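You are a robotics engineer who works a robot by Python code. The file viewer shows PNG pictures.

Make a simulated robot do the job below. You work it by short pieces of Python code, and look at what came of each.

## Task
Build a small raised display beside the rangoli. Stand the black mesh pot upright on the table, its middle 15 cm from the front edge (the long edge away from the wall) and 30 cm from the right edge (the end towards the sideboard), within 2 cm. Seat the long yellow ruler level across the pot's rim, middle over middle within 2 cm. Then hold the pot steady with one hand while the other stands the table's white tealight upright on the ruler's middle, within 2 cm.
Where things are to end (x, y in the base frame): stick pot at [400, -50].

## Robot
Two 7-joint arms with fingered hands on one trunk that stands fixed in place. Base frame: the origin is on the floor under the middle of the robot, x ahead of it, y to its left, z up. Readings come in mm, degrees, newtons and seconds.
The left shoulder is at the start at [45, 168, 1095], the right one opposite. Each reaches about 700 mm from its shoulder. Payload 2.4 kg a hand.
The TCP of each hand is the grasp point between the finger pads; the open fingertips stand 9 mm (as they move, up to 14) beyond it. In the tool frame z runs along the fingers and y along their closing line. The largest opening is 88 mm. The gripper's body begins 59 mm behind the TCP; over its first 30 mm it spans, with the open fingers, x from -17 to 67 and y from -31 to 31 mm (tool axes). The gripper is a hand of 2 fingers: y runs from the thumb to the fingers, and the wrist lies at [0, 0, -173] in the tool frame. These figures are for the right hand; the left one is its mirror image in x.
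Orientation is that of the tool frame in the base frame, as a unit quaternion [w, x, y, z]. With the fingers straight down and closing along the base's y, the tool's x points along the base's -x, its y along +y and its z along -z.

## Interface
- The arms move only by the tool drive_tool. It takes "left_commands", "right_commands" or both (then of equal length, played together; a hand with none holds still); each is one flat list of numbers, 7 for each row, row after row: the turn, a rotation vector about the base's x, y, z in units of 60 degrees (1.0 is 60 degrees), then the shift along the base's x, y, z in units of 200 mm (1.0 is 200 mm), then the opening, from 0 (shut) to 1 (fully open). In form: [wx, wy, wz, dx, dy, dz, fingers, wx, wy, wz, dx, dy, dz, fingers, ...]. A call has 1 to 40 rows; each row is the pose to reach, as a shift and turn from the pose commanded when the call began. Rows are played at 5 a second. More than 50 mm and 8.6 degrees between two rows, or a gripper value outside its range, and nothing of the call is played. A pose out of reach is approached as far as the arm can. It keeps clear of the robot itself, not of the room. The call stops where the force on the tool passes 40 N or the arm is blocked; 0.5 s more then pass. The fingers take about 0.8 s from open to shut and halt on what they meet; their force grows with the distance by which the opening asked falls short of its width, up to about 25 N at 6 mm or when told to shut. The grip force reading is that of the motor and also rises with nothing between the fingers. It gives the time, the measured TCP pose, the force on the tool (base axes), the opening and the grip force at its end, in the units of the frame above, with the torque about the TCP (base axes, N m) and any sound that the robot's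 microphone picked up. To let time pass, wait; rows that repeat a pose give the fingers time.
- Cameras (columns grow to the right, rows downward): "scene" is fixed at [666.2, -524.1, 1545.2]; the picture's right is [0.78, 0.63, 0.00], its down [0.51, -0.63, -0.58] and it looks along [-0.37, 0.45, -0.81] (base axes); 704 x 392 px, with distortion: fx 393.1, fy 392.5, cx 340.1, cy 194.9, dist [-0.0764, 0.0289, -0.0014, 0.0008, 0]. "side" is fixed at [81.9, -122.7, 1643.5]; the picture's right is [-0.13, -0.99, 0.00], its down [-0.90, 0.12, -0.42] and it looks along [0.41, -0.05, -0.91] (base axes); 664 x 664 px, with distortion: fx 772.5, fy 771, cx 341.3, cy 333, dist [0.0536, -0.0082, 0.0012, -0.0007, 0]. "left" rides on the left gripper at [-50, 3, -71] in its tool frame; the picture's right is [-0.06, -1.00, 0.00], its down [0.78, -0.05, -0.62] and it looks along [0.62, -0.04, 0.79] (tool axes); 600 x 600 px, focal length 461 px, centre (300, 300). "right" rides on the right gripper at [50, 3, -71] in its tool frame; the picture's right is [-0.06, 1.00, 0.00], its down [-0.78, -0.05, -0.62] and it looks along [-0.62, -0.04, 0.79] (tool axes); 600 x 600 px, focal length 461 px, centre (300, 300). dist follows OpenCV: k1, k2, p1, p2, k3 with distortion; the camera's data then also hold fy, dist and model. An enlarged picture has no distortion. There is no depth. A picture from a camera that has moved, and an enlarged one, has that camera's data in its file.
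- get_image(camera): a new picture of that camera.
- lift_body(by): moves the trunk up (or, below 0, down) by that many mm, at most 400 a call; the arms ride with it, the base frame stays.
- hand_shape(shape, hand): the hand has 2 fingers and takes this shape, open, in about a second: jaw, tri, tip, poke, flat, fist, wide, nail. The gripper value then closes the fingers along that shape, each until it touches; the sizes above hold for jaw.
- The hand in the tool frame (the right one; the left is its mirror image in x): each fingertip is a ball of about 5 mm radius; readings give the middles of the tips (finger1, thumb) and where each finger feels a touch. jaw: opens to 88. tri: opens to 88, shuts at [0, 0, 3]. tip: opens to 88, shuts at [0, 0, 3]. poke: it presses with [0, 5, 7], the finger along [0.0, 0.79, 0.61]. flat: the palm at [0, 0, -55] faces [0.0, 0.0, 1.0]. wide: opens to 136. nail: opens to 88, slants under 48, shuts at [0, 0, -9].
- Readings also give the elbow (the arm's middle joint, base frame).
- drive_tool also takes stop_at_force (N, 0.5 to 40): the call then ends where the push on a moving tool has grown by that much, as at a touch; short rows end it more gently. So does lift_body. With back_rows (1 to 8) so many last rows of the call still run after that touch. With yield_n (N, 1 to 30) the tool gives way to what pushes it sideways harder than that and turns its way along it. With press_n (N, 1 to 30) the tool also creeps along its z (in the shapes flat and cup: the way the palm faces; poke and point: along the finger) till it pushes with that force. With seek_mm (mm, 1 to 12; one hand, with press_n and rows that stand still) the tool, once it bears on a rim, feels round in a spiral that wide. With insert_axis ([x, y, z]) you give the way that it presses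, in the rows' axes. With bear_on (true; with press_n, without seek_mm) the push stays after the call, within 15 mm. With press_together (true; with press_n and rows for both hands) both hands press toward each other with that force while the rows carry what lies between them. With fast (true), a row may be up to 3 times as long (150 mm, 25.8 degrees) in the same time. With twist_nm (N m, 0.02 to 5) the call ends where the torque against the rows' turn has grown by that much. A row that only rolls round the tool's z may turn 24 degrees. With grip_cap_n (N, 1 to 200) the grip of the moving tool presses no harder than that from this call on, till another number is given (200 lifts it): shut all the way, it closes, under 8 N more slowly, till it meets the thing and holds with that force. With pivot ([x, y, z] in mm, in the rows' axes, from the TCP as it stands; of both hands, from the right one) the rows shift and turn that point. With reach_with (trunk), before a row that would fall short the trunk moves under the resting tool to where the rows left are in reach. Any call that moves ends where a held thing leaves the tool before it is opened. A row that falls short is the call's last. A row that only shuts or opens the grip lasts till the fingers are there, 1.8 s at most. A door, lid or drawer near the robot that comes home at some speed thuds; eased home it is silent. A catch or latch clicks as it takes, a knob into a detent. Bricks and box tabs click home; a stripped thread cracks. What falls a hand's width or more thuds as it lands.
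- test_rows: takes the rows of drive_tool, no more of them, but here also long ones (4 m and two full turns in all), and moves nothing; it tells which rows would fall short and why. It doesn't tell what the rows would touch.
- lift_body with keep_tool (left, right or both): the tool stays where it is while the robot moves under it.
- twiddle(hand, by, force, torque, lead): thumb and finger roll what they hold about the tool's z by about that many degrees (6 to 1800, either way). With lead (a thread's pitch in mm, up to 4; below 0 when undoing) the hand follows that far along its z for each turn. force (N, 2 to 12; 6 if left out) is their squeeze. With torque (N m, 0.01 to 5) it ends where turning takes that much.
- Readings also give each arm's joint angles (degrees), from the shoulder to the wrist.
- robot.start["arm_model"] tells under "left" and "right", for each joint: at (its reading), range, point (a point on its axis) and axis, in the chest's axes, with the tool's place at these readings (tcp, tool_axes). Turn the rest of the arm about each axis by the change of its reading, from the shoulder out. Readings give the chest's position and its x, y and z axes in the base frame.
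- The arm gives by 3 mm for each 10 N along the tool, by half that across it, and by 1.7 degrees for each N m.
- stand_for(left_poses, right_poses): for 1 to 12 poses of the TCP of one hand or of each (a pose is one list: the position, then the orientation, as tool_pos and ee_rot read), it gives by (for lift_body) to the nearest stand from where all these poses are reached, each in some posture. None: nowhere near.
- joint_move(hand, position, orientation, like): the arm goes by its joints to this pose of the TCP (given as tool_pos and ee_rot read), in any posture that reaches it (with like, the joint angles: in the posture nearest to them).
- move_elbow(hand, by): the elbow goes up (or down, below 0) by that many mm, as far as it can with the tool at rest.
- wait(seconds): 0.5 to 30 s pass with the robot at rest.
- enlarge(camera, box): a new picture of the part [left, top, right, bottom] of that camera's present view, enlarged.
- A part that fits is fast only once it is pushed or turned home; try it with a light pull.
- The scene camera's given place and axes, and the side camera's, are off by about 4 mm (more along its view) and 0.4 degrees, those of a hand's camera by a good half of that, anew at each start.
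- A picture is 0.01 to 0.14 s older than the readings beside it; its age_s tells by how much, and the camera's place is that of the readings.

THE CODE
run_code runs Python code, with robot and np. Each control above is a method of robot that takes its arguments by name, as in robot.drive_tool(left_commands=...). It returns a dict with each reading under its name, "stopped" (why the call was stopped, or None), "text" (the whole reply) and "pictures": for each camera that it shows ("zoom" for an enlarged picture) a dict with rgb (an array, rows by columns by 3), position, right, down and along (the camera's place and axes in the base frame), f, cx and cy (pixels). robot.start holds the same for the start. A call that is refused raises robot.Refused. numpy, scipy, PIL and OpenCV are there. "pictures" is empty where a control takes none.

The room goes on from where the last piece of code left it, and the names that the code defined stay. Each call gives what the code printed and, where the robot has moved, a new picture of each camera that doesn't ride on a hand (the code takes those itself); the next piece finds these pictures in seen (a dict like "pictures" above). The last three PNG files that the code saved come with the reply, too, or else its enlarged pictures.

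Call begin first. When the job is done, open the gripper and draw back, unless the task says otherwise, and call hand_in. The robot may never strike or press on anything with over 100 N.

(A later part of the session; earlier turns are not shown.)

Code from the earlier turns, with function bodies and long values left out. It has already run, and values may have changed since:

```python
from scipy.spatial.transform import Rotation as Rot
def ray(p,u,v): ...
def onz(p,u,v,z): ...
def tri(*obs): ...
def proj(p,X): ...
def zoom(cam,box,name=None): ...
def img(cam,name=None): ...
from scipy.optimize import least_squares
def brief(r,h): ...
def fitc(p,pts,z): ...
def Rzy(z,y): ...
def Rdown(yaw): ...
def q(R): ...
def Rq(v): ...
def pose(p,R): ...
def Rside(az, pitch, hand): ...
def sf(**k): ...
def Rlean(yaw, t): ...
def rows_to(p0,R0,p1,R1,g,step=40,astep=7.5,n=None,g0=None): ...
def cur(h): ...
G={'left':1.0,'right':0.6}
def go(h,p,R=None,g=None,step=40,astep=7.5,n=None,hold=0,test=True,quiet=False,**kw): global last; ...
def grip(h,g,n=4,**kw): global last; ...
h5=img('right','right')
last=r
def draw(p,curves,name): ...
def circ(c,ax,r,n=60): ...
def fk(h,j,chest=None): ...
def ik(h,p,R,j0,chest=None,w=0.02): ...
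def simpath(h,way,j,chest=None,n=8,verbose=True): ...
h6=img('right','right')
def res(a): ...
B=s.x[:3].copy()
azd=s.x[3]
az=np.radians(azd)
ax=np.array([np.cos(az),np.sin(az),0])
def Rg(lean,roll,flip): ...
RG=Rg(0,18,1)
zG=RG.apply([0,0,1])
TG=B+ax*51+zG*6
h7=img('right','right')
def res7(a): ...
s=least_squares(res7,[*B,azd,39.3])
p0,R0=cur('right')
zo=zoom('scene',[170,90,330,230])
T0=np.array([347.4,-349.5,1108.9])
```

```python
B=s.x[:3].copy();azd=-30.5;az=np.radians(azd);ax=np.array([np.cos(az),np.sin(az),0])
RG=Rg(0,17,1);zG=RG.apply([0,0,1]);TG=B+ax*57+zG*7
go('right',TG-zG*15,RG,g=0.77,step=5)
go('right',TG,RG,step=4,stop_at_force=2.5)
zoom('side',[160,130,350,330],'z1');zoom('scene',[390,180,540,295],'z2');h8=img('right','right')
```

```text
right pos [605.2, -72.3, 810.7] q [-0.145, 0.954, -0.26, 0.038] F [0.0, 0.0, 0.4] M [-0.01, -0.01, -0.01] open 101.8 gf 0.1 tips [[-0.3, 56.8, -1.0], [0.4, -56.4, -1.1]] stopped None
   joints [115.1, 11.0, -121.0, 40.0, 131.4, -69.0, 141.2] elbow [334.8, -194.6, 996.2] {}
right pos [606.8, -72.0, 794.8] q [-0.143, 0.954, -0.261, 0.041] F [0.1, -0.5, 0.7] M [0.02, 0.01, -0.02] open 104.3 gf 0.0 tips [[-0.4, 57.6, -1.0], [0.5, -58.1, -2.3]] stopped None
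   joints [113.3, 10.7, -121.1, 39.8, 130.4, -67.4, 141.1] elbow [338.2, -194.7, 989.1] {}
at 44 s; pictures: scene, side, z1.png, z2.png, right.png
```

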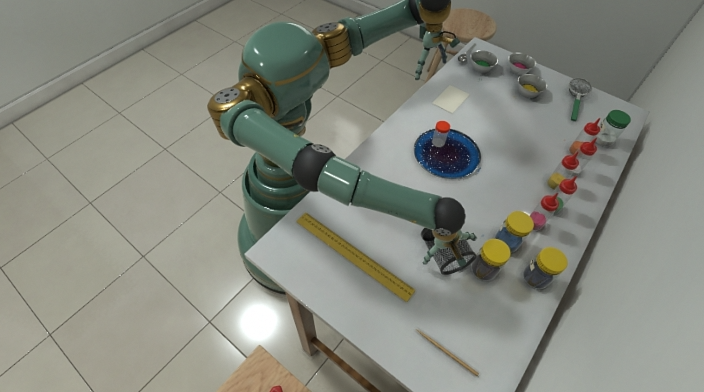

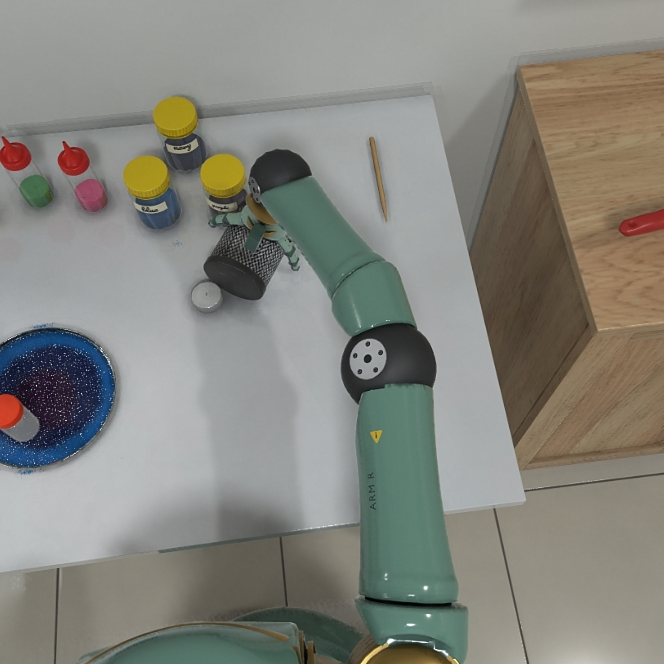

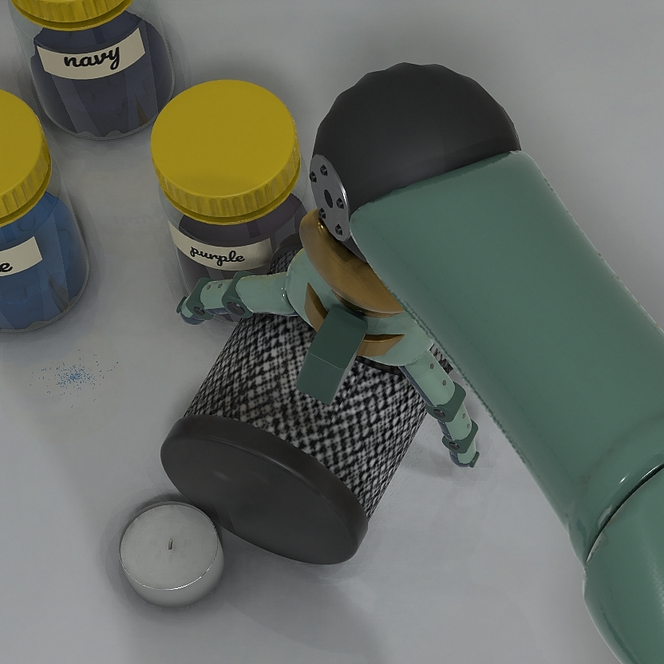

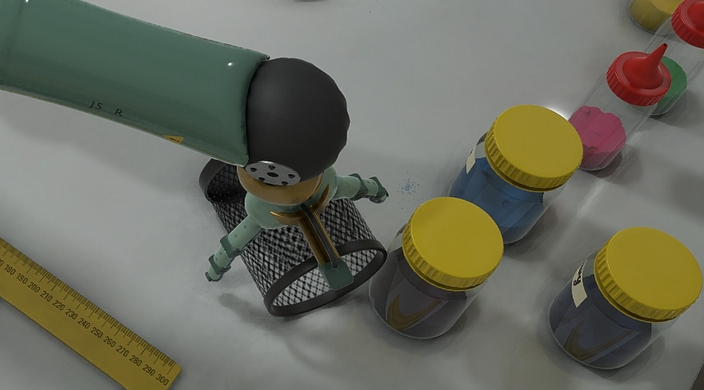

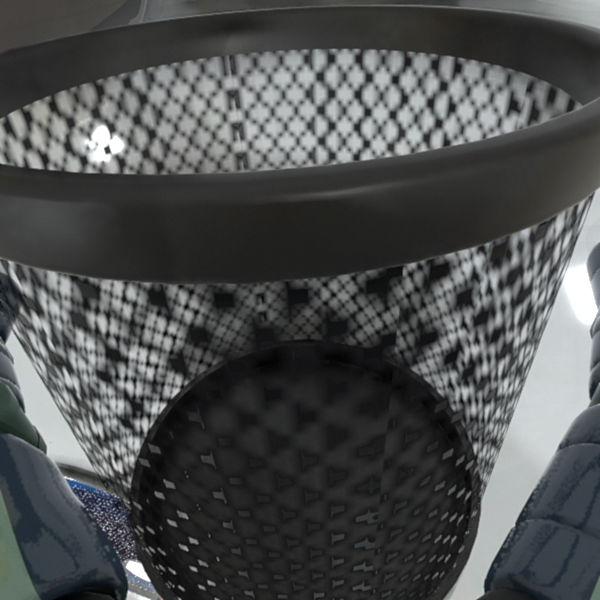

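```python
go('right',TG+zG*2.5,RG,n=2,stop_at_force=2.5)
r=grip('right',0.4,n=8,grip_cap_n=7)
print(r['right_mean force'])
zoom('side',[160,130,350,330],'z1');zoom('scene',[390,180,540,295],'z2');h8=img('right','right')
```

```text
right pos [606.1, -70.6, 793.4] q [-0.143, 0.954, -0.259, 0.039] F [-0.5, -0.5, 0.8] M [0.01, 0.0, -0.02] open 104.3 gf 0.0 tips [[-0.4, 57.6, -1.0], [0.5, -58.1, -2.3]] stopped None
   joints [113.1, 10.3, -121.0, 39.5, 130.3, -67.3, 141.2] elbow [336.7, -193.0, 986.5] {}
right pos [606.3, -70.3, 793.7] q [-0.139, 0.955, -0.261, 0.037] F [-0.2, 0.4, 1.3] M [0.0, 0.01, -0.04] open 75.7 gf 6.4 tips [[0.0, 39.9, 2.9], [0.1, -45.7, 4.2]] stopped None
   joints [112.8, 9.6, -121.0, 37.9, 130.4, -68.4, 140.8] elbow [337.8, -188.3, 981.9] {'right_touch': [[0.7, 37.2, -2.8], [0.0, -37.6, -20.9]]}
[0.16, 0.26, 0.22]
at 47 s; pictures: scene, side, z1.png, z2.png, right.png
```

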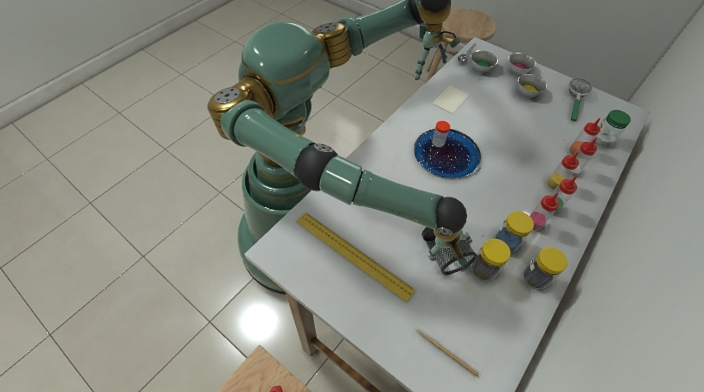

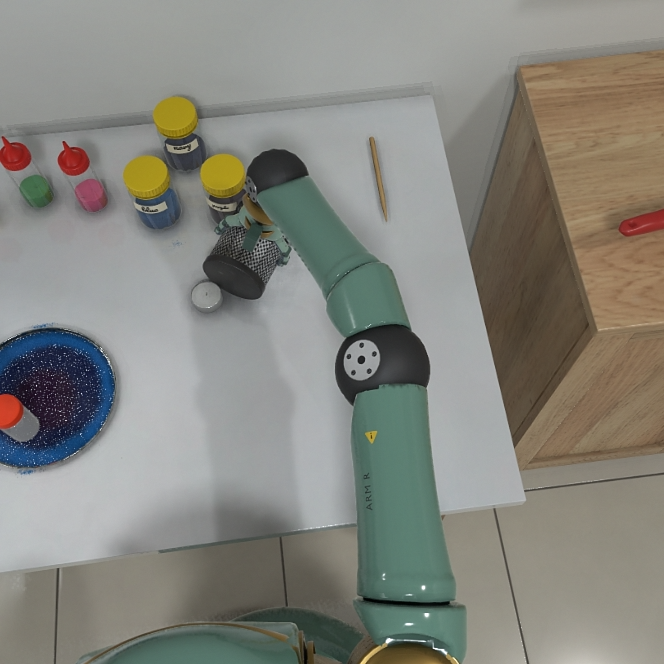

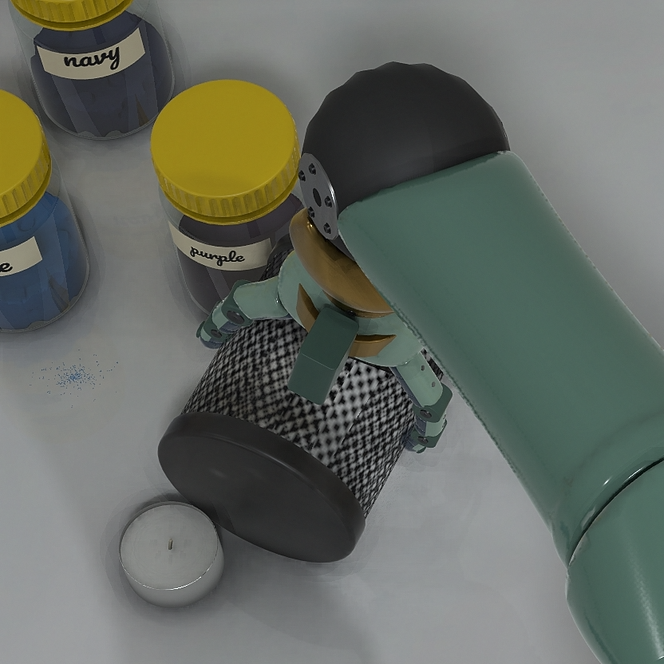

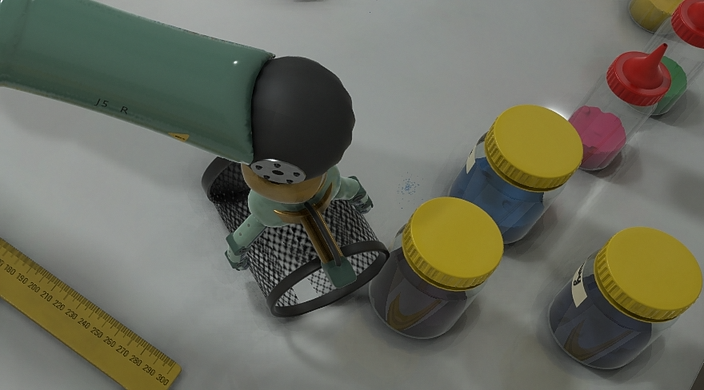

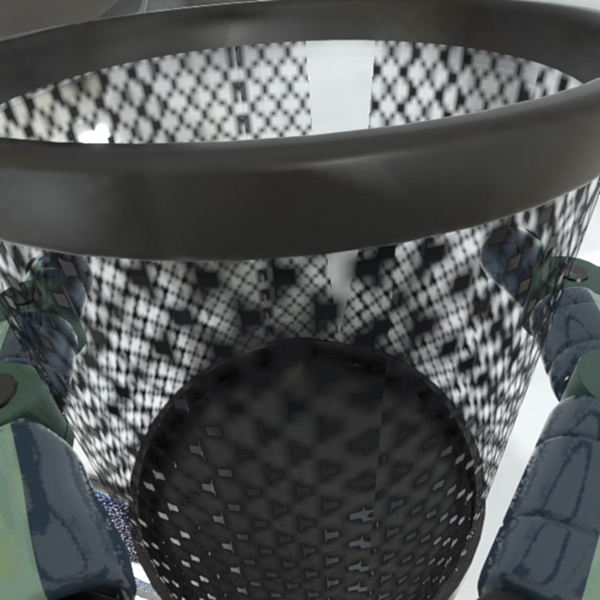

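```python
p0,R0=cur('right')
go('right',p0+[-3,-6,14],R0,step=4,hold=3);print(last['right_mean force'])
h9=img('right','z1')
last=robot.wait(seconds=3);brief(last,'right')
h10=img('right','z2');zoom('scene',[390,180,540,295],'z3');
```

```text
right pos [601.7, -78.0, 808.7] q [-0.138, 0.955, -0.26, 0.037] F [0.4, -0.3, -1.1] M [0.0, -0.02, 0.01] open 75.3 gf 7.0 tips [[0.0, 39.9, 2.9], [-0.1, -44.9, 4.6]] stopped None
   joints [115.1, 11.8, -120.6, 41.2, 129.9, -69.1, 141.8] elbow [335.5, -200.1, 994.5] {'right_touch': [[0.1, 39.3, -2.2], [0.4, -37.3, -20.0]]}
[0.36, -0.28, -1.13]
right pos [601.6, -77.9, 808.5] q [-0.139, 0.955, -0.26, 0.036] F [-0.5, 0.6, -1.3] M [0.02, -0.05, -0.03] open 75.3 gf 7.1 tips [[0.0, 39.9, 2.9], [0.3, -45.5, 3.9]] stopped None
   joints [115.1, 11.8, -120.7, 41.2, 129.9, -69.1, 141.8] elbow [335.5, -200.1, 994.5] {'right_touch': [[-0.2, 38.0, -2.7], [0.5, -37.1, -20.3]]}
at 52 s; pictures: scene, side, z1.png, z2.png, z3.png
```

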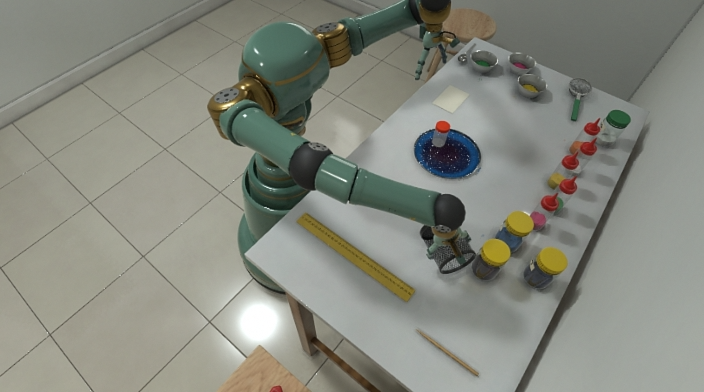

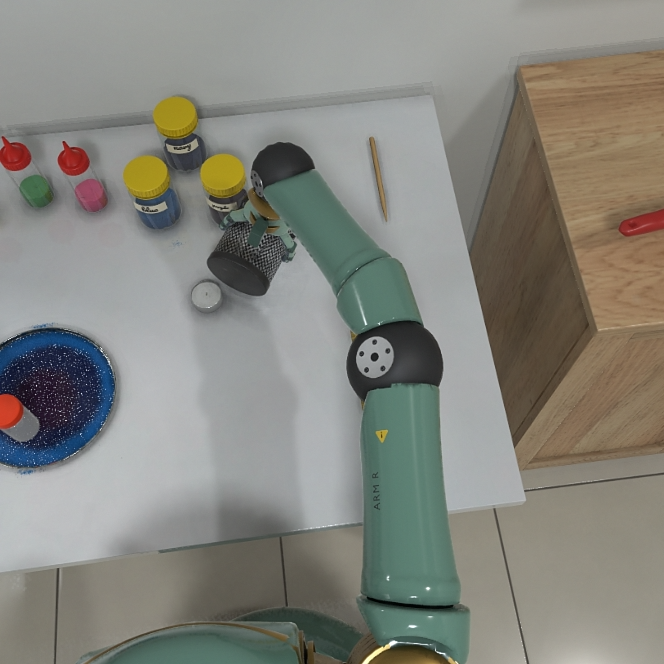

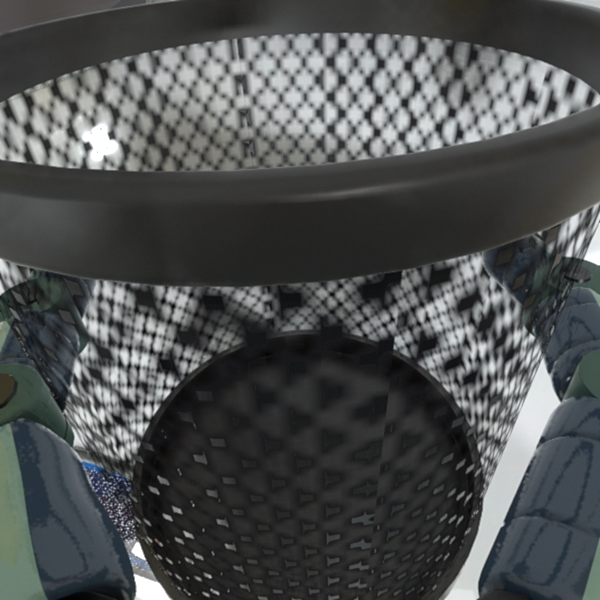

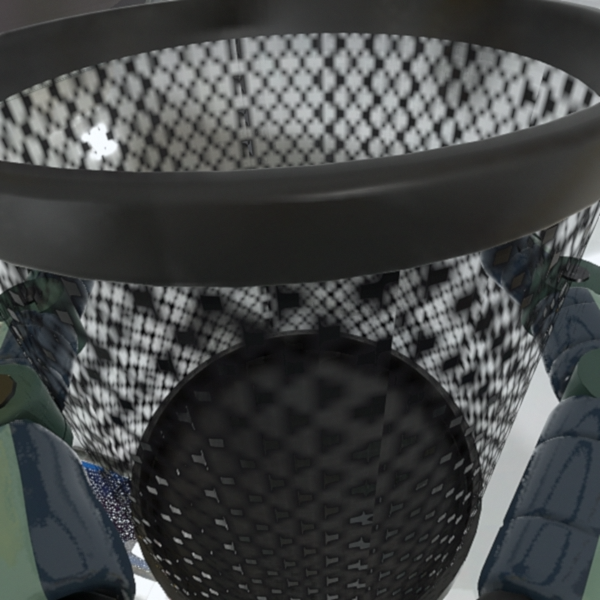

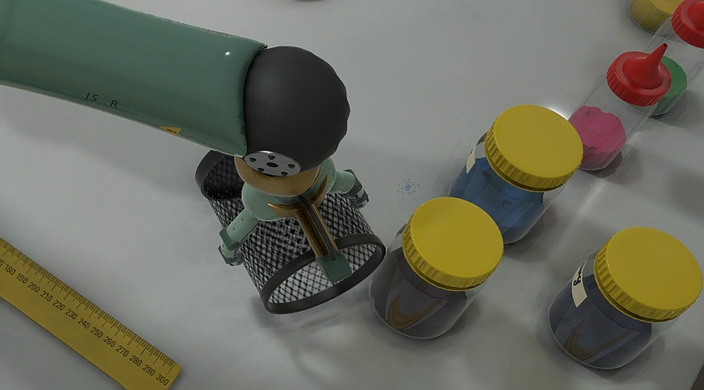

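```python
def gos(*a,**k):
    r=go(*a,**k)
    if r['stopped']: raise RuntimeError('stopped')
    return r
p0,R0=cur('right')
gos('right',[560,-100,835],R0,step=8)
gos('right',[460,-75,855],R0,step=10)
h11=img('right','z1')
RF=Rside(80,0,'right')
w=(RF*R0.inv()).as_rotvec();print(np.degrees(np.linalg.norm(w)))
Rs=[Rot.from_rotvec(w*k/4)*R0 for k in range(5)]
print([R.apply([0,0,1]).round(2) for R in Rs])
simpath('right',[([460,-75,855],Rs[0]),([445,-70,860],Rs[1]),([430,-60,860],Rs[2]),([415,-50,860],Rs[3]),([402,-40,855],Rs[4]),([402,-40,820],Rs[4])],np.array(last['right_joint angles']))
```

```text
right pos [559.5, -101.1, 834.4] q [-0.138, 0.955, -0.261, 0.037] F [-0.2, 0.5, -1.2] M [-0.01, -0.02, -0.04] open 75.3 gf 7.1 tips [[0.0, 39.9, 2.9], [0.3, -45.5, 3.9]] stopped None
   joints [125.0, 24.7, -122.2, 66.9, 126.3, -64.8, 151.5] elbow [313.1, -260.0, 1036.2] {'right_touch': [[0.7, 38.1, -3.8], [0.3, -36.7, -21.5]]}
right pos [460.8, -72.0, 854.7] q [-0.141, 0.955, -0.259, 0.034] F [0.8, -0.1, -0.3] M [-0.03, 0.02, 0.01] open 75.3 gf 6.4 tips [[0.0, 39.9, 2.9], [0.3, -45.5, 3.9]] stopped None
   joints [141.3, 32.5, -127.6, 100.9, 123.6, -56.1, 171.8] elbow [266.0, -292.3, 1082.3] {'right_touch': [[-0.5, 38.4, -3.1], [0.4, -37.0, -21.2]]}
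122.40113440714364
[array([ 0.14,  0.25, -0.96]), array([ 0.4 ,  0.44, -0.8 ]), array([ 0.51,  0.68, -0.54]), array([ 0.42,  0.87, -0.24]), array([0.17, 0.98, 0.  ])]
   [445 -70 860] [ 145.   45. -131.  120.  100.  -35.  168.] 0 elbow [ 234. -343. 1072.] wrist [ 374. -149.  997.]
   [430 -60 860] [ 138.   56. -130.  130.   65.  -17.  168.] 0 elbow [ 218. -379. 1030.] wrist [ 341. -174.  954.]
   [415 -50 860] [ 119.   65. -120.  128.   42.    3.  155.] 0 elbow [ 205. -402.  972.] wrist [ 343. -204.  903.]
   [402 -40 855] [ 106.   61. -115.  118.   31.   30.  137.] 0 elbow [ 224. -391.  944.] wrist [ 371. -207.  856.]
   [402 -40 820] [  99.   60. -115.  114.   32.   32.  130.] 0 elbow [ 227. -388.  925.] wrist [ 371. -214.  817.]
at 57 s; pictures: scene, side, z1.png
```

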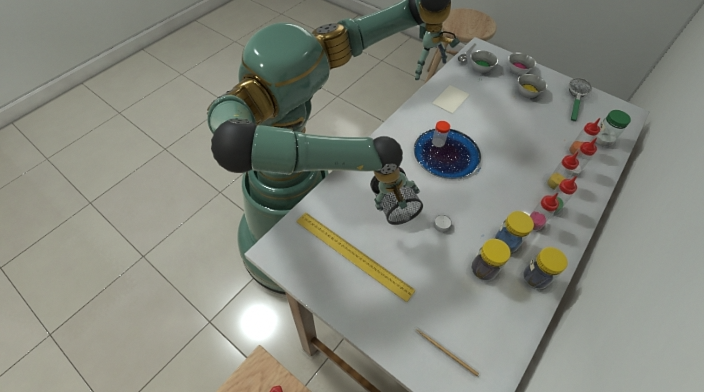

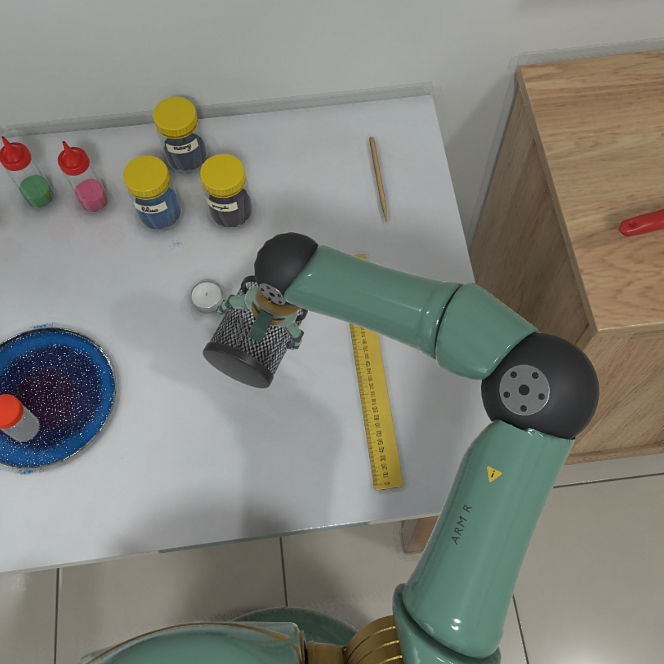

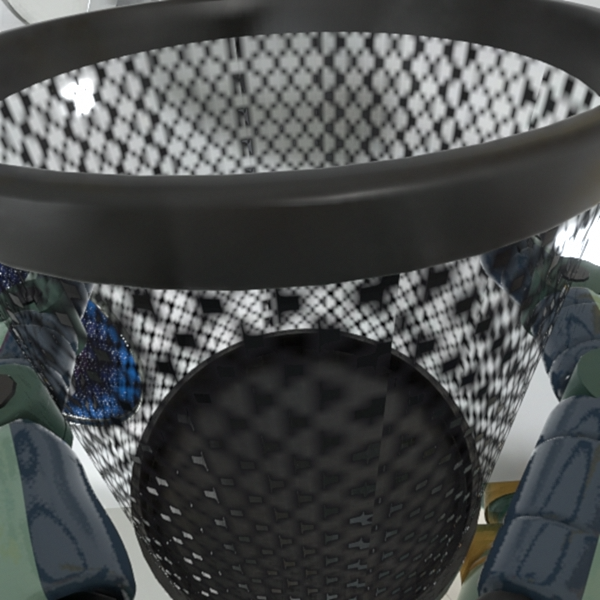

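```python
p0,R0=cur('right');j=np.array(last['right_joint angles'])
for azf in [80,95]:
    print(azf)
    way=[(p0,R0),([440,-60,855],Rside(azf,80,'right')),([430,-55,858],Rside(azf,55,'right')),([415,-45,858],Rside(azf,28,'right')),([402,-40,855],Rside(azf,0,'right')),([402,-40,820],Rside(azf,0,'right'))]
    simpath('right',way,j)
    rows=[]
    for (pa,Ra),(pb,Rb) in zip(way[:-1],way[1:]):
        w=(Rb*Ra.inv()).as_rotvec()
        for i in range(1,5):
            R=Rot.from_rotvec(w*i/4)*Ra;p=np.array(pa)+(np.array(pb)-pa)*i/4
            rows+=list((R*R0.inv()).as_rotvec(degrees=True)/60)+list((p-p0)/200)+[0.4]
    print(robot.test_rows(right_commands=[float(a) for a in rows])['text'])
```

```text
80
   [440 -60 855] [ 130.   33. -111.   99.  116.  -72.   69.] 0 elbow [ 288. -292. 1050.] wrist [ 434.  -89. 1025.]
   [430 -55 858] [ 123.   49. -105.  109.  118.  -54.   63.] 0 elbow [ 258. -353. 1009.] wrist [ 413. -156. 1001.]
   [415 -45 858] [105.  60. -95. 117. 130. -34.  44.] 0 elbow [ 230. -387.  951.] wrist [ 389. -193.  939.]
   [402 -40 855] [ 65.  62. -66. 118. 162. -28.  -0.] 0 elbow [ 197. -394.  864.] wrist [ 370. -212.  853.]
   [402 -40 820] [ 60.  60. -66. 114. 163. -29.  -8.] 0 elbow [ 195. -388.  848.] wrist [ 373. -213.  820.]
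every row is in reach
right fingertips at the last pose, as now bent (base frame): [[443.0, -45.0, 820.0], [358.0, -30.0, 820.0]]
95
   [440 -60 855] [ 127.   33. -108.   96.  117.  -76.   53.] 0 elbow [ 293. -292. 1039.] wrist [ 444.  -92. 1025.]
   [430 -55 858] [ 118.   46. -100.  101.  126.  -64.   44.] 0 elbow [ 271. -342.  998.] wrist [ 440. -156. 1001.]
   [415 -45 858] [101.  55. -90. 106. 142. -51.  25.] 0 elbow [ 249. -372.  942.] wrist [ 427. -196.  939.]
   [402 -40 855] [ 72.  56. -70. 105. 164. -48.  -1.] 0 elbow [ 225. -376.  867.] wrist [ 417. -214.  855.]
   [402 -40 820] [ 67.  54. -70. 102. 163. -50.  -6.] 0 elbow [ 224. -370.  850.] wrist [ 417. -212.  820.]
every row is in reach
right fingertips at the last pose, as now bent (base frame): [[442.0, -35.0, 820.0], [356.0, -41.0, 820.0]]
at 57 s; pictures: scene, side
```

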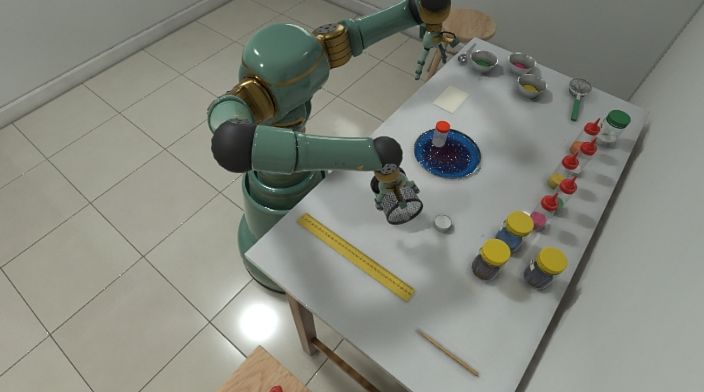

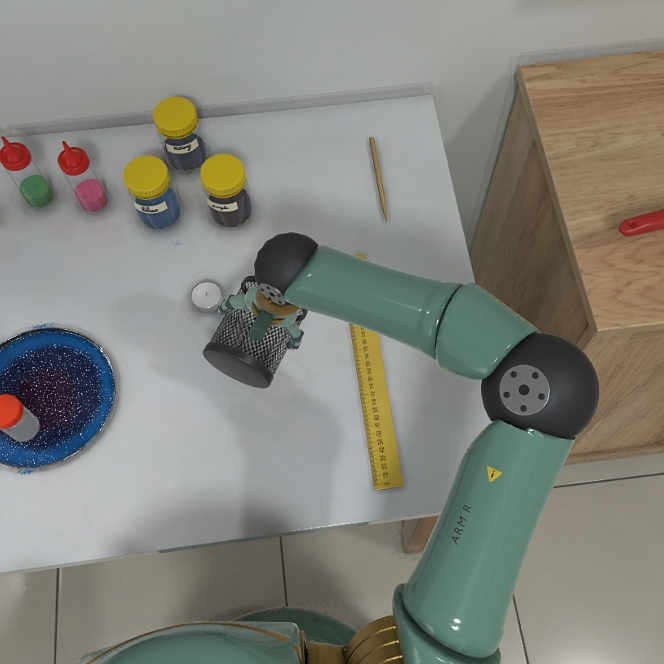

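```python
for p,R in [([440,-60,855],Rside(90,80,'right')),([430,-55,858],Rside(90,55,'right')),([415,-45,858],Rside(90,28,'right'))]:
    gos('right',p,R,step=10,astep=4)
h12=img('right','z1')
```

```text
right pos [440.6, -62.0, 855.8] q [-0.063, 0.705, 0.703, 0.061] F [-0.9, 0.0, -0.8] M [0.01, -0.03, 0.02] open 75.3 gf 7.8 tips [[0.0, 39.9, 2.9], [0.3, -45.5, 3.9]] stopped None
   joints [127.9, 33.5, -107.8, 98.0, 116.2, -75.9, 59.3] elbow [290.2, -296.8, 1041.6] {'right_touch': [[0.3, 37.9, -3.1], [0.2, -37.7, -20.8]]}
right pos [430.9, -54.3, 857.8] q [-0.213, 0.673, 0.675, 0.214] F [-0.7, 0.0, -1.7] M [0.03, 0.03, -0.01] open 75.3 gf 7.1 tips [[0.0, 39.9, 2.9], [0.3, -45.5, 3.9]] stopped None
   joints [118.9, 47.4, -100.8, 105.4, 122.7, -60.0, 50.7] elbow [265.1, -347.5, 1000.5] {'right_touch': [[0.3, 37.7, -2.5], [0.7, -37.3, -21.4]]}
right pos [414.3, -46.2, 857.5] q [-0.365, 0.608, 0.606, 0.362] F [-0.8, 0.9, -1.3] M [0.03, -0.01, 0.01] open 75.3 gf 6.7 tips [[0.0, 39.9, 2.9], [0.3, -45.5, 3.9]] stopped None
   joints [100.4, 57.4, -89.4, 110.4, 137.8, -45.1, 31.8] elbow [238.9, -380.5, 941.7] {'right_touch': [[0.1, 38.2, -3.2], [0.2, -36.6, -21.3]]}
at 67 s; pictures: scene, side, z1.png
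```

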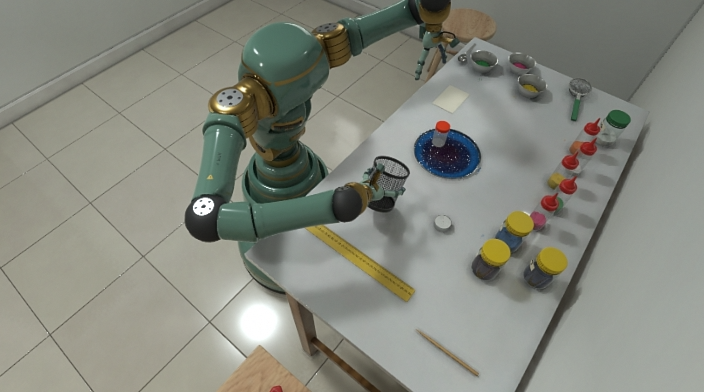

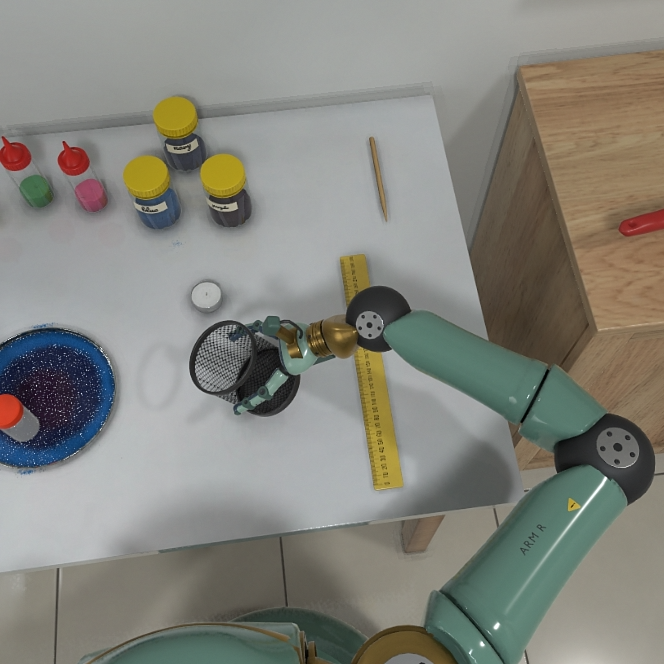

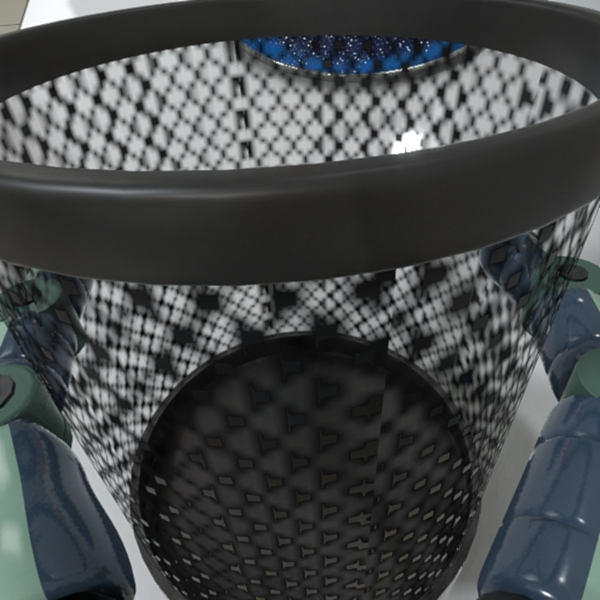

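```python
RF=Rside(90,1.5,'right')
gos('right',[400,-39,842],RF,step=8,astep=3,hold=2)
b1=zoom('side',[180,300,400,460],'z1');b2=zoom('scene',[310,150,430,250],'z2')
```

```text
right pos [400.7, -37.8, 841.6] q [-0.492, 0.506, 0.507, 0.495] F [1.7, 0.7, -2.2] M [0.0, 0.0, 0.03] open 75.3 gf 7.0 tips [[0.0, 39.9, 2.9], [0.3, -45.5, 3.9]] stopped None
   joints [64.6, 57.0, -63.5, 110.5, 156.3, -41.3, 3.2] elbow [212.4, -383.5, 852.3] {'right_touch': [[0.3, 37.6, -3.6], [-0.1, -37.4, -20.6]]}
at 69 s; pictures: scene, side, z1.png, z2.png
```

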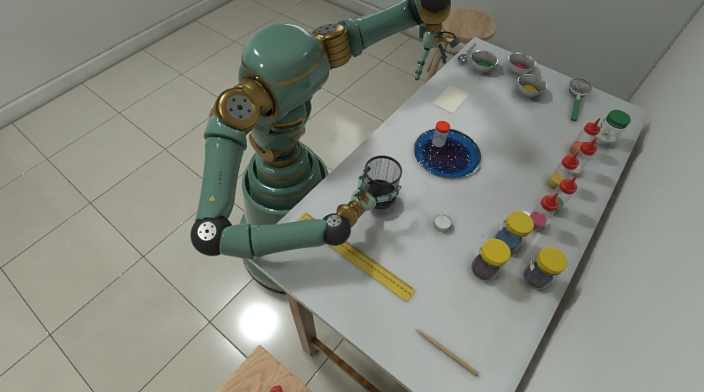

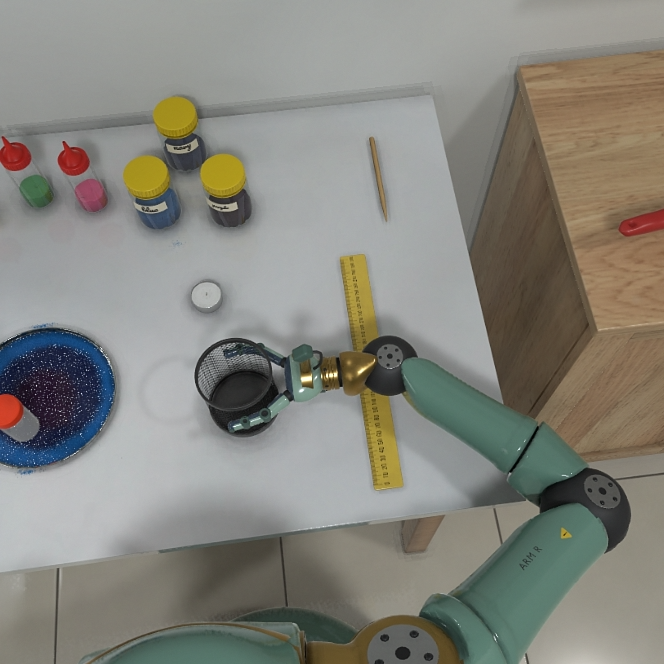

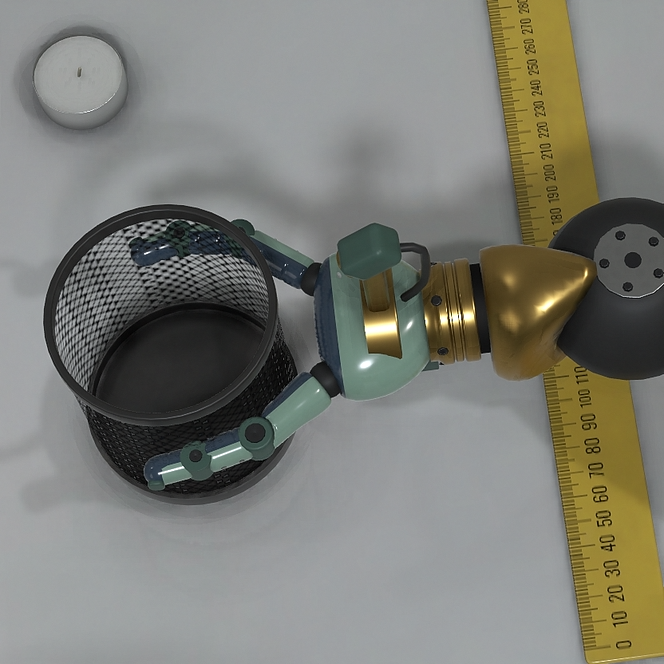

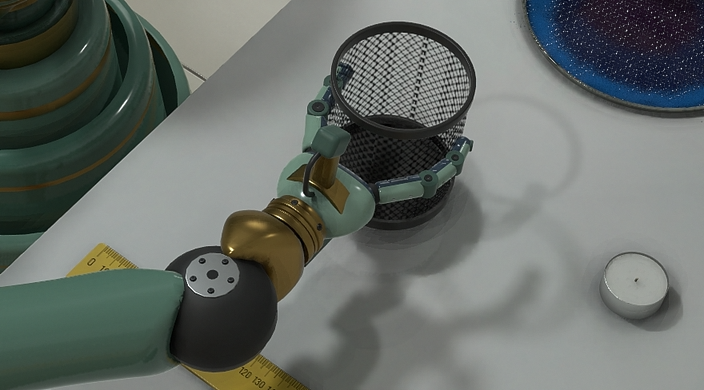

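```python
print(fitc(b1,[(43,320),(278,300),(165,205),(80,240),(245,235),(155,419),(75,385),(250,375)],879))
print(fitc(b1,[(90,440),(120,480),(190,505),(250,485),(285,445),(298,400)],785))
r=go('right',[400,-39,824],RF,step=4,stop_at_force=2.0)
if not r['stopped']: r=go('right',[400,-39,812],RF,step=2,stop_at_force=2.0)
last=robot.wait(seconds=1);print(last['right_mean force'],last['right_tool_pos'])
b1=zoom('side',[180,300,400,460],'z1');b2=zoom('scene',[310,150,430,250],'z2')
```

```text
(array([398.5, -47.7,  40.6]), np.float64(0.9))
(array([397.3, -47.6,  41.1]), np.float64(0.4))
right pos [399.0, -38.3, 823.8] q [-0.493, 0.506, 0.507, 0.494] F [0.3, 0.2, -1.2] M [-0.01, -0.03, 0.02] open 75.3 gf 7.0 tips [[0.0, 39.9, 2.9], [0.3, -45.5, 3.9]] stopped None
   joints [55.2, 54.0, -54.3, 109.0, 148.5, -44.4, 6.6] elbow [203.6, -373.9, 825.8] {'right_touch': [[0.1, 37.9, -2.3], [0.0, -36.9, -21.1]]}
right pos [399.8, -39.6, 817.3] q [-0.494, 0.505, 0.507, 0.494] F [-0.8, 0.6, 0.2] M [0.0, -0.04, 0.01] open 75.3 gf 6.9 tips [[0.0, 39.9, 2.9], [0.3, -45.5, 3.9]] stopped stopped in row 6 (right hand): the force on the tool changed by as much as was asked; the commanded pose now lies on the row's line, as far along as the tool got
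   joints [49.6, 51.4, -47.6, 108.1, 143.0, -47.3, 9.8] elbow [199.3, -367.5, 807.4] {'right_touch': [[0.1, 38.4, -1.9], [-0.4, -37.1, -21.2]]}
[0.1, 0.26, 0.49] [399.8, -39.7, 817.4]
at 73 s; pictures: scene, side, z1.png, z2.png
```

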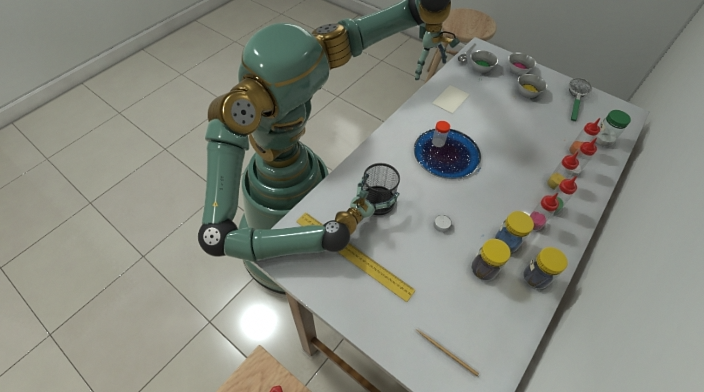

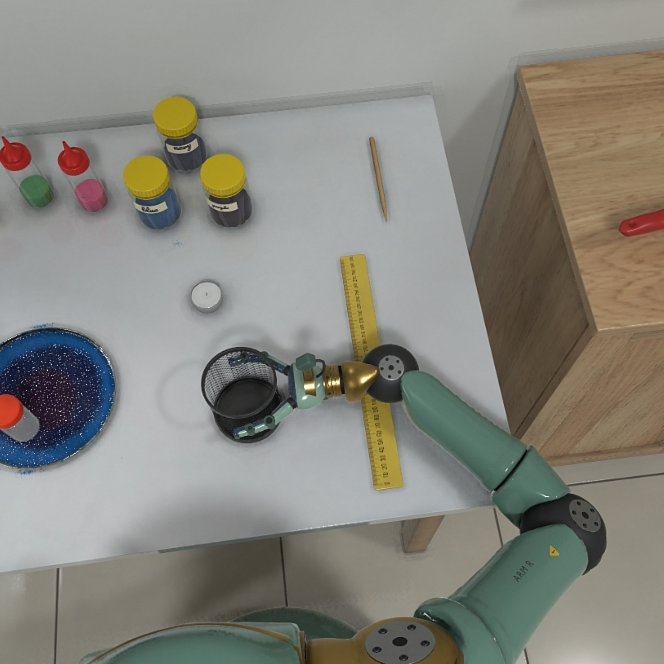

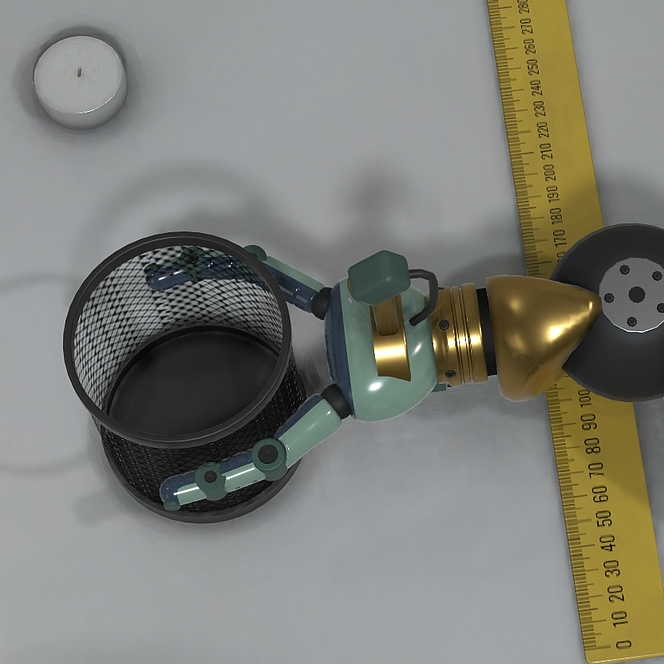

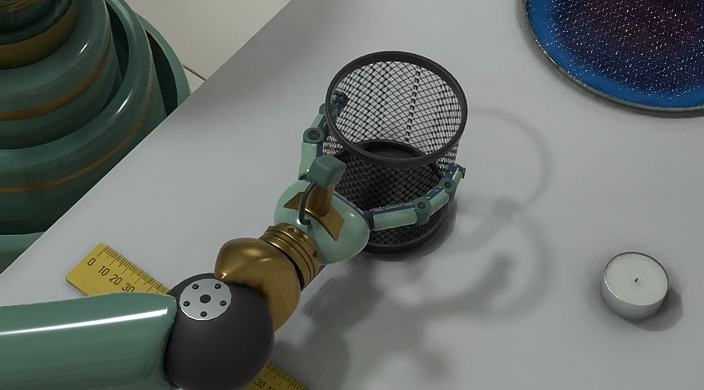

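```python
rows=[]
for g in [0.55,0.6,0.64,0.68,0.72,0.78,0.85,0.85]: rows+=[0,0,0,0,0,0,g]
last=robot.drive_tool(right_commands=rows);G['right']=0.85;brief(last,'right')
p0,R0=cur('right')
gos('right',p0+[0,-8,8],R0,step=4)
last=robot.move_elbow(hand='right',by=50);brief(last,'right')
gos('right',[398,-115,850],Rside(88,15,'right'),step=10,astep=3)
b1=zoom('side',[180,300,400,460],'z1');b2=zoom('scene',[310,150,430,250],'z2')
```

```text
right pos [399.8, -39.8, 817.3] q [-0.494, 0.506, 0.506, 0.494] F [0.2, -0.8, 1.1] M [0.01, -0.02, 0.0] open 114.9 gf 0.1 tips [[-0.4, 62.1, -5.2], [0.2, -62.7, -5.1]] stopped None
   joints [49.6, 51.4, -47.7, 108.1, 143.0, -47.3, 9.9] elbow [200.6, -365.7, 808.3] {}
right pos [399.3, -47.5, 824.9] q [-0.494, 0.506, 0.506, 0.494] F [-0.8, -0.1, -0.9] M [0.01, 0.01, -0.03] open 115.5 gf 0.1 tips [[0.5, 62.5, -4.6], [0.2, -62.7, -5.1]] stopped None
   joints [49.9, 52.8, -46.6, 108.7, 143.9, -48.1, 10.7] elbow [194.1, -370.9, 810.7] {}
right pos [399.6, -47.0, 824.8] q [-0.493, 0.506, 0.507, 0.493] F [0.4, -0.6, 0.0] M [0.02, 0.02, 0.01] open 115.5 gf 0.0 tips [[0.5, 62.5, -4.6], [0.2, -62.7, -5.1]] stopped None
   joints [68.0, 59.0, -71.1, 108.7, 163.6, -42.4, -5.5] elbow [209.7, -385.6, 859.9] {}
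right pos [398.7, -115.6, 850.0] q [-0.425, 0.572, 0.547, 0.439] F [0.1, -0.8, 0.1] M [0.04, -0.02, 0.01] open 115.5 gf 0.1 tips [[0.5, 62.5, -4.6], [0.2, -62.7, -5.1]] stopped None
   joints [70.8, 70.4, -62.9, 110.7, 150.2, -52.0, 13.6] elbow [174.9, -415.2, 893.2] {}
at 81 s; pictures: scene, side, z1.png, z2.png
```

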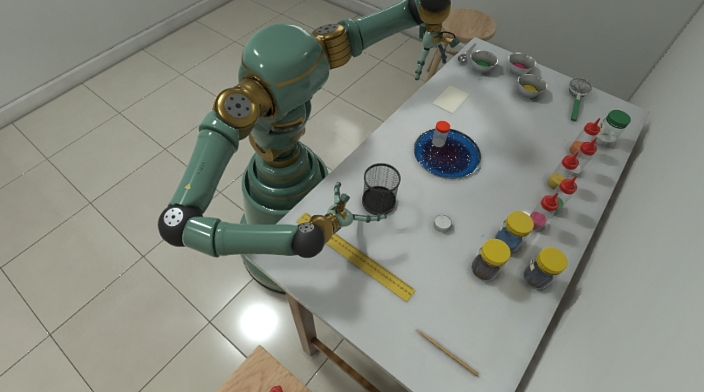

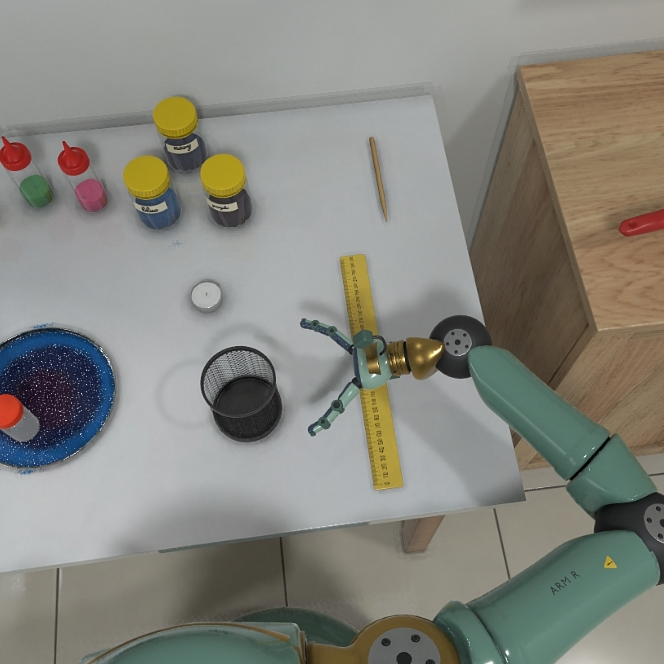

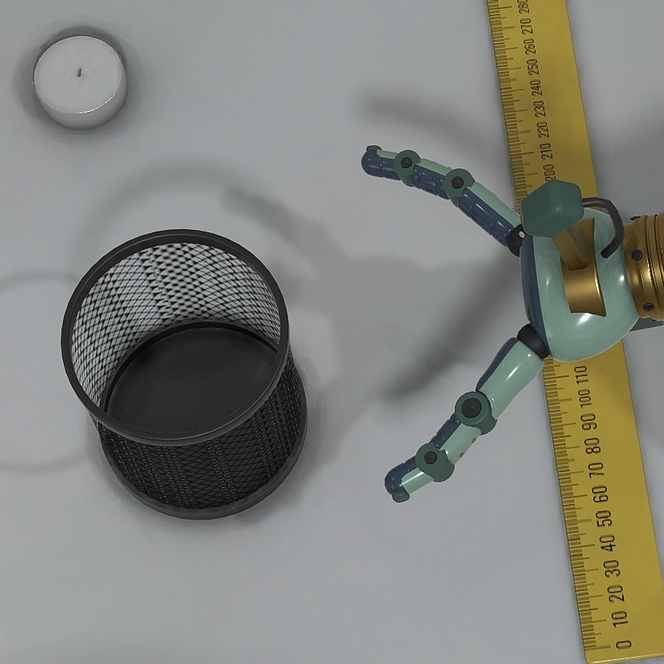

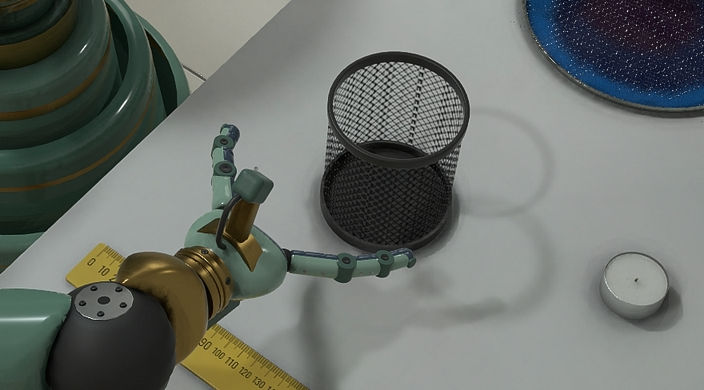

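```python
print(fitc(b1,[(61,340),(290,325),(180,229),(100,262),(255,258),(170,440),(95,410),(265,392)],856))
print(fitc(b1,[(101,455),(135,498),(200,520),(260,499),(295,460),(308,410)],762))
print(tri((b1,175.5,334.5),(b2,398,105)))
gos('right',[410,-170,900],Rside(88,50,'right'),g=0.6,step=25,astep=6)
gos('right',[425,-198,900],Rlean(-92,0),step=25,astep=6)
gos('right',[436,-198,860],Rlean(0,0),step=25)
last=robot.hand_shape(shape='nail',hand='right');brief(last,'right')
r=grip('right',0.5,n=4)
c1=img('right','right')
c2=zoom('scene',[280,190,440,320],'z2')
```

```text
(array([398.5, -50.1,  40.5]), np.float64(0.7))
(array([399.2, -49.2,  42. ]), np.float64(0.5))
(array([396.9, -48.8, 861.5]), [2.1, 2.1])
right pos [409.0, -169.0, 899.8] q [-0.237, 0.676, 0.653, 0.245] F [-0.7, 0.8, 0.9] M [-0.01, 0.02, 0.03] open 81.0 gf 0.1 tips [[0.2, 46.2, 4.4], [-0.4, -47.6, 3.4]] stopped None
   joints [97.1, 66.2, -64.6, 104.9, 122.9, -83.0, 44.6] elbow [203.4, -405.8, 944.2] {}
right pos [426.4, -198.6, 901.0] q [0.0, 0.719, 0.695, -0.004] F [0.1, -0.2, -0.3] M [-0.01, 0.01, -0.04] open 81.0 gf 0.1 tips [[0.2, 46.2, 4.4], [-0.4, -47.6, 3.4]] stopped None
   joints [115.9, 51.7, -80.7, 99.8, 102.5, -108.6, 52.9] elbow [250.4, -363.8, 990.7] {}
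right pos [435.6, -197.1, 858.6] q [-0.003, -0.003, 1.0, -0.001] F [0.4, -0.7, -0.1] M [0.01, 0.02, 0.04] open 81.0 gf 0.0 tips [[0.2, 46.2, 4.4], [-0.4, -47.6, 3.4]] stopped None
   joints [108.1, 52.3, -80.0, 101.0, 96.9, -104.1, -40.4] elbow [254.3, -365.9, 970.1] {}
right pos [435.5, -197.1, 858.6] q [-0.003, -0.001, 1.0, -0.001] F [0.0, -0.9, 0.4] M [0.01, 0.01, 0.01] open 87.2 gf 0.1 tips [[-1.1, 49.4, 3.4], [-0.1, -50.4, 3.3]] stopped None
   joints [108.1, 52.3, -80.1, 101.0, 97.0, -104.1, -40.2] elbow [254.3, -365.9, 970.1] {}
right pos [435.5, -197.1, 858.6] q [-0.003, -0.001, 1.0, -0.001] F [-0.1, 0.0, 0.2] M [-0.01, 0.06, 0.03] open 43.9 gf 0.0 tips [[0.3, 27.2, -7.9], [-0.3, -28.1, -8.5]] stopped None
   joints [108.1, 52.3, -80.1, 101.0, 97.0, -104.1, -40.2] elbow [254.3, -365.9, 970.1] {}
at 91 s; pictures: scene, side, right.png, z2.png
```

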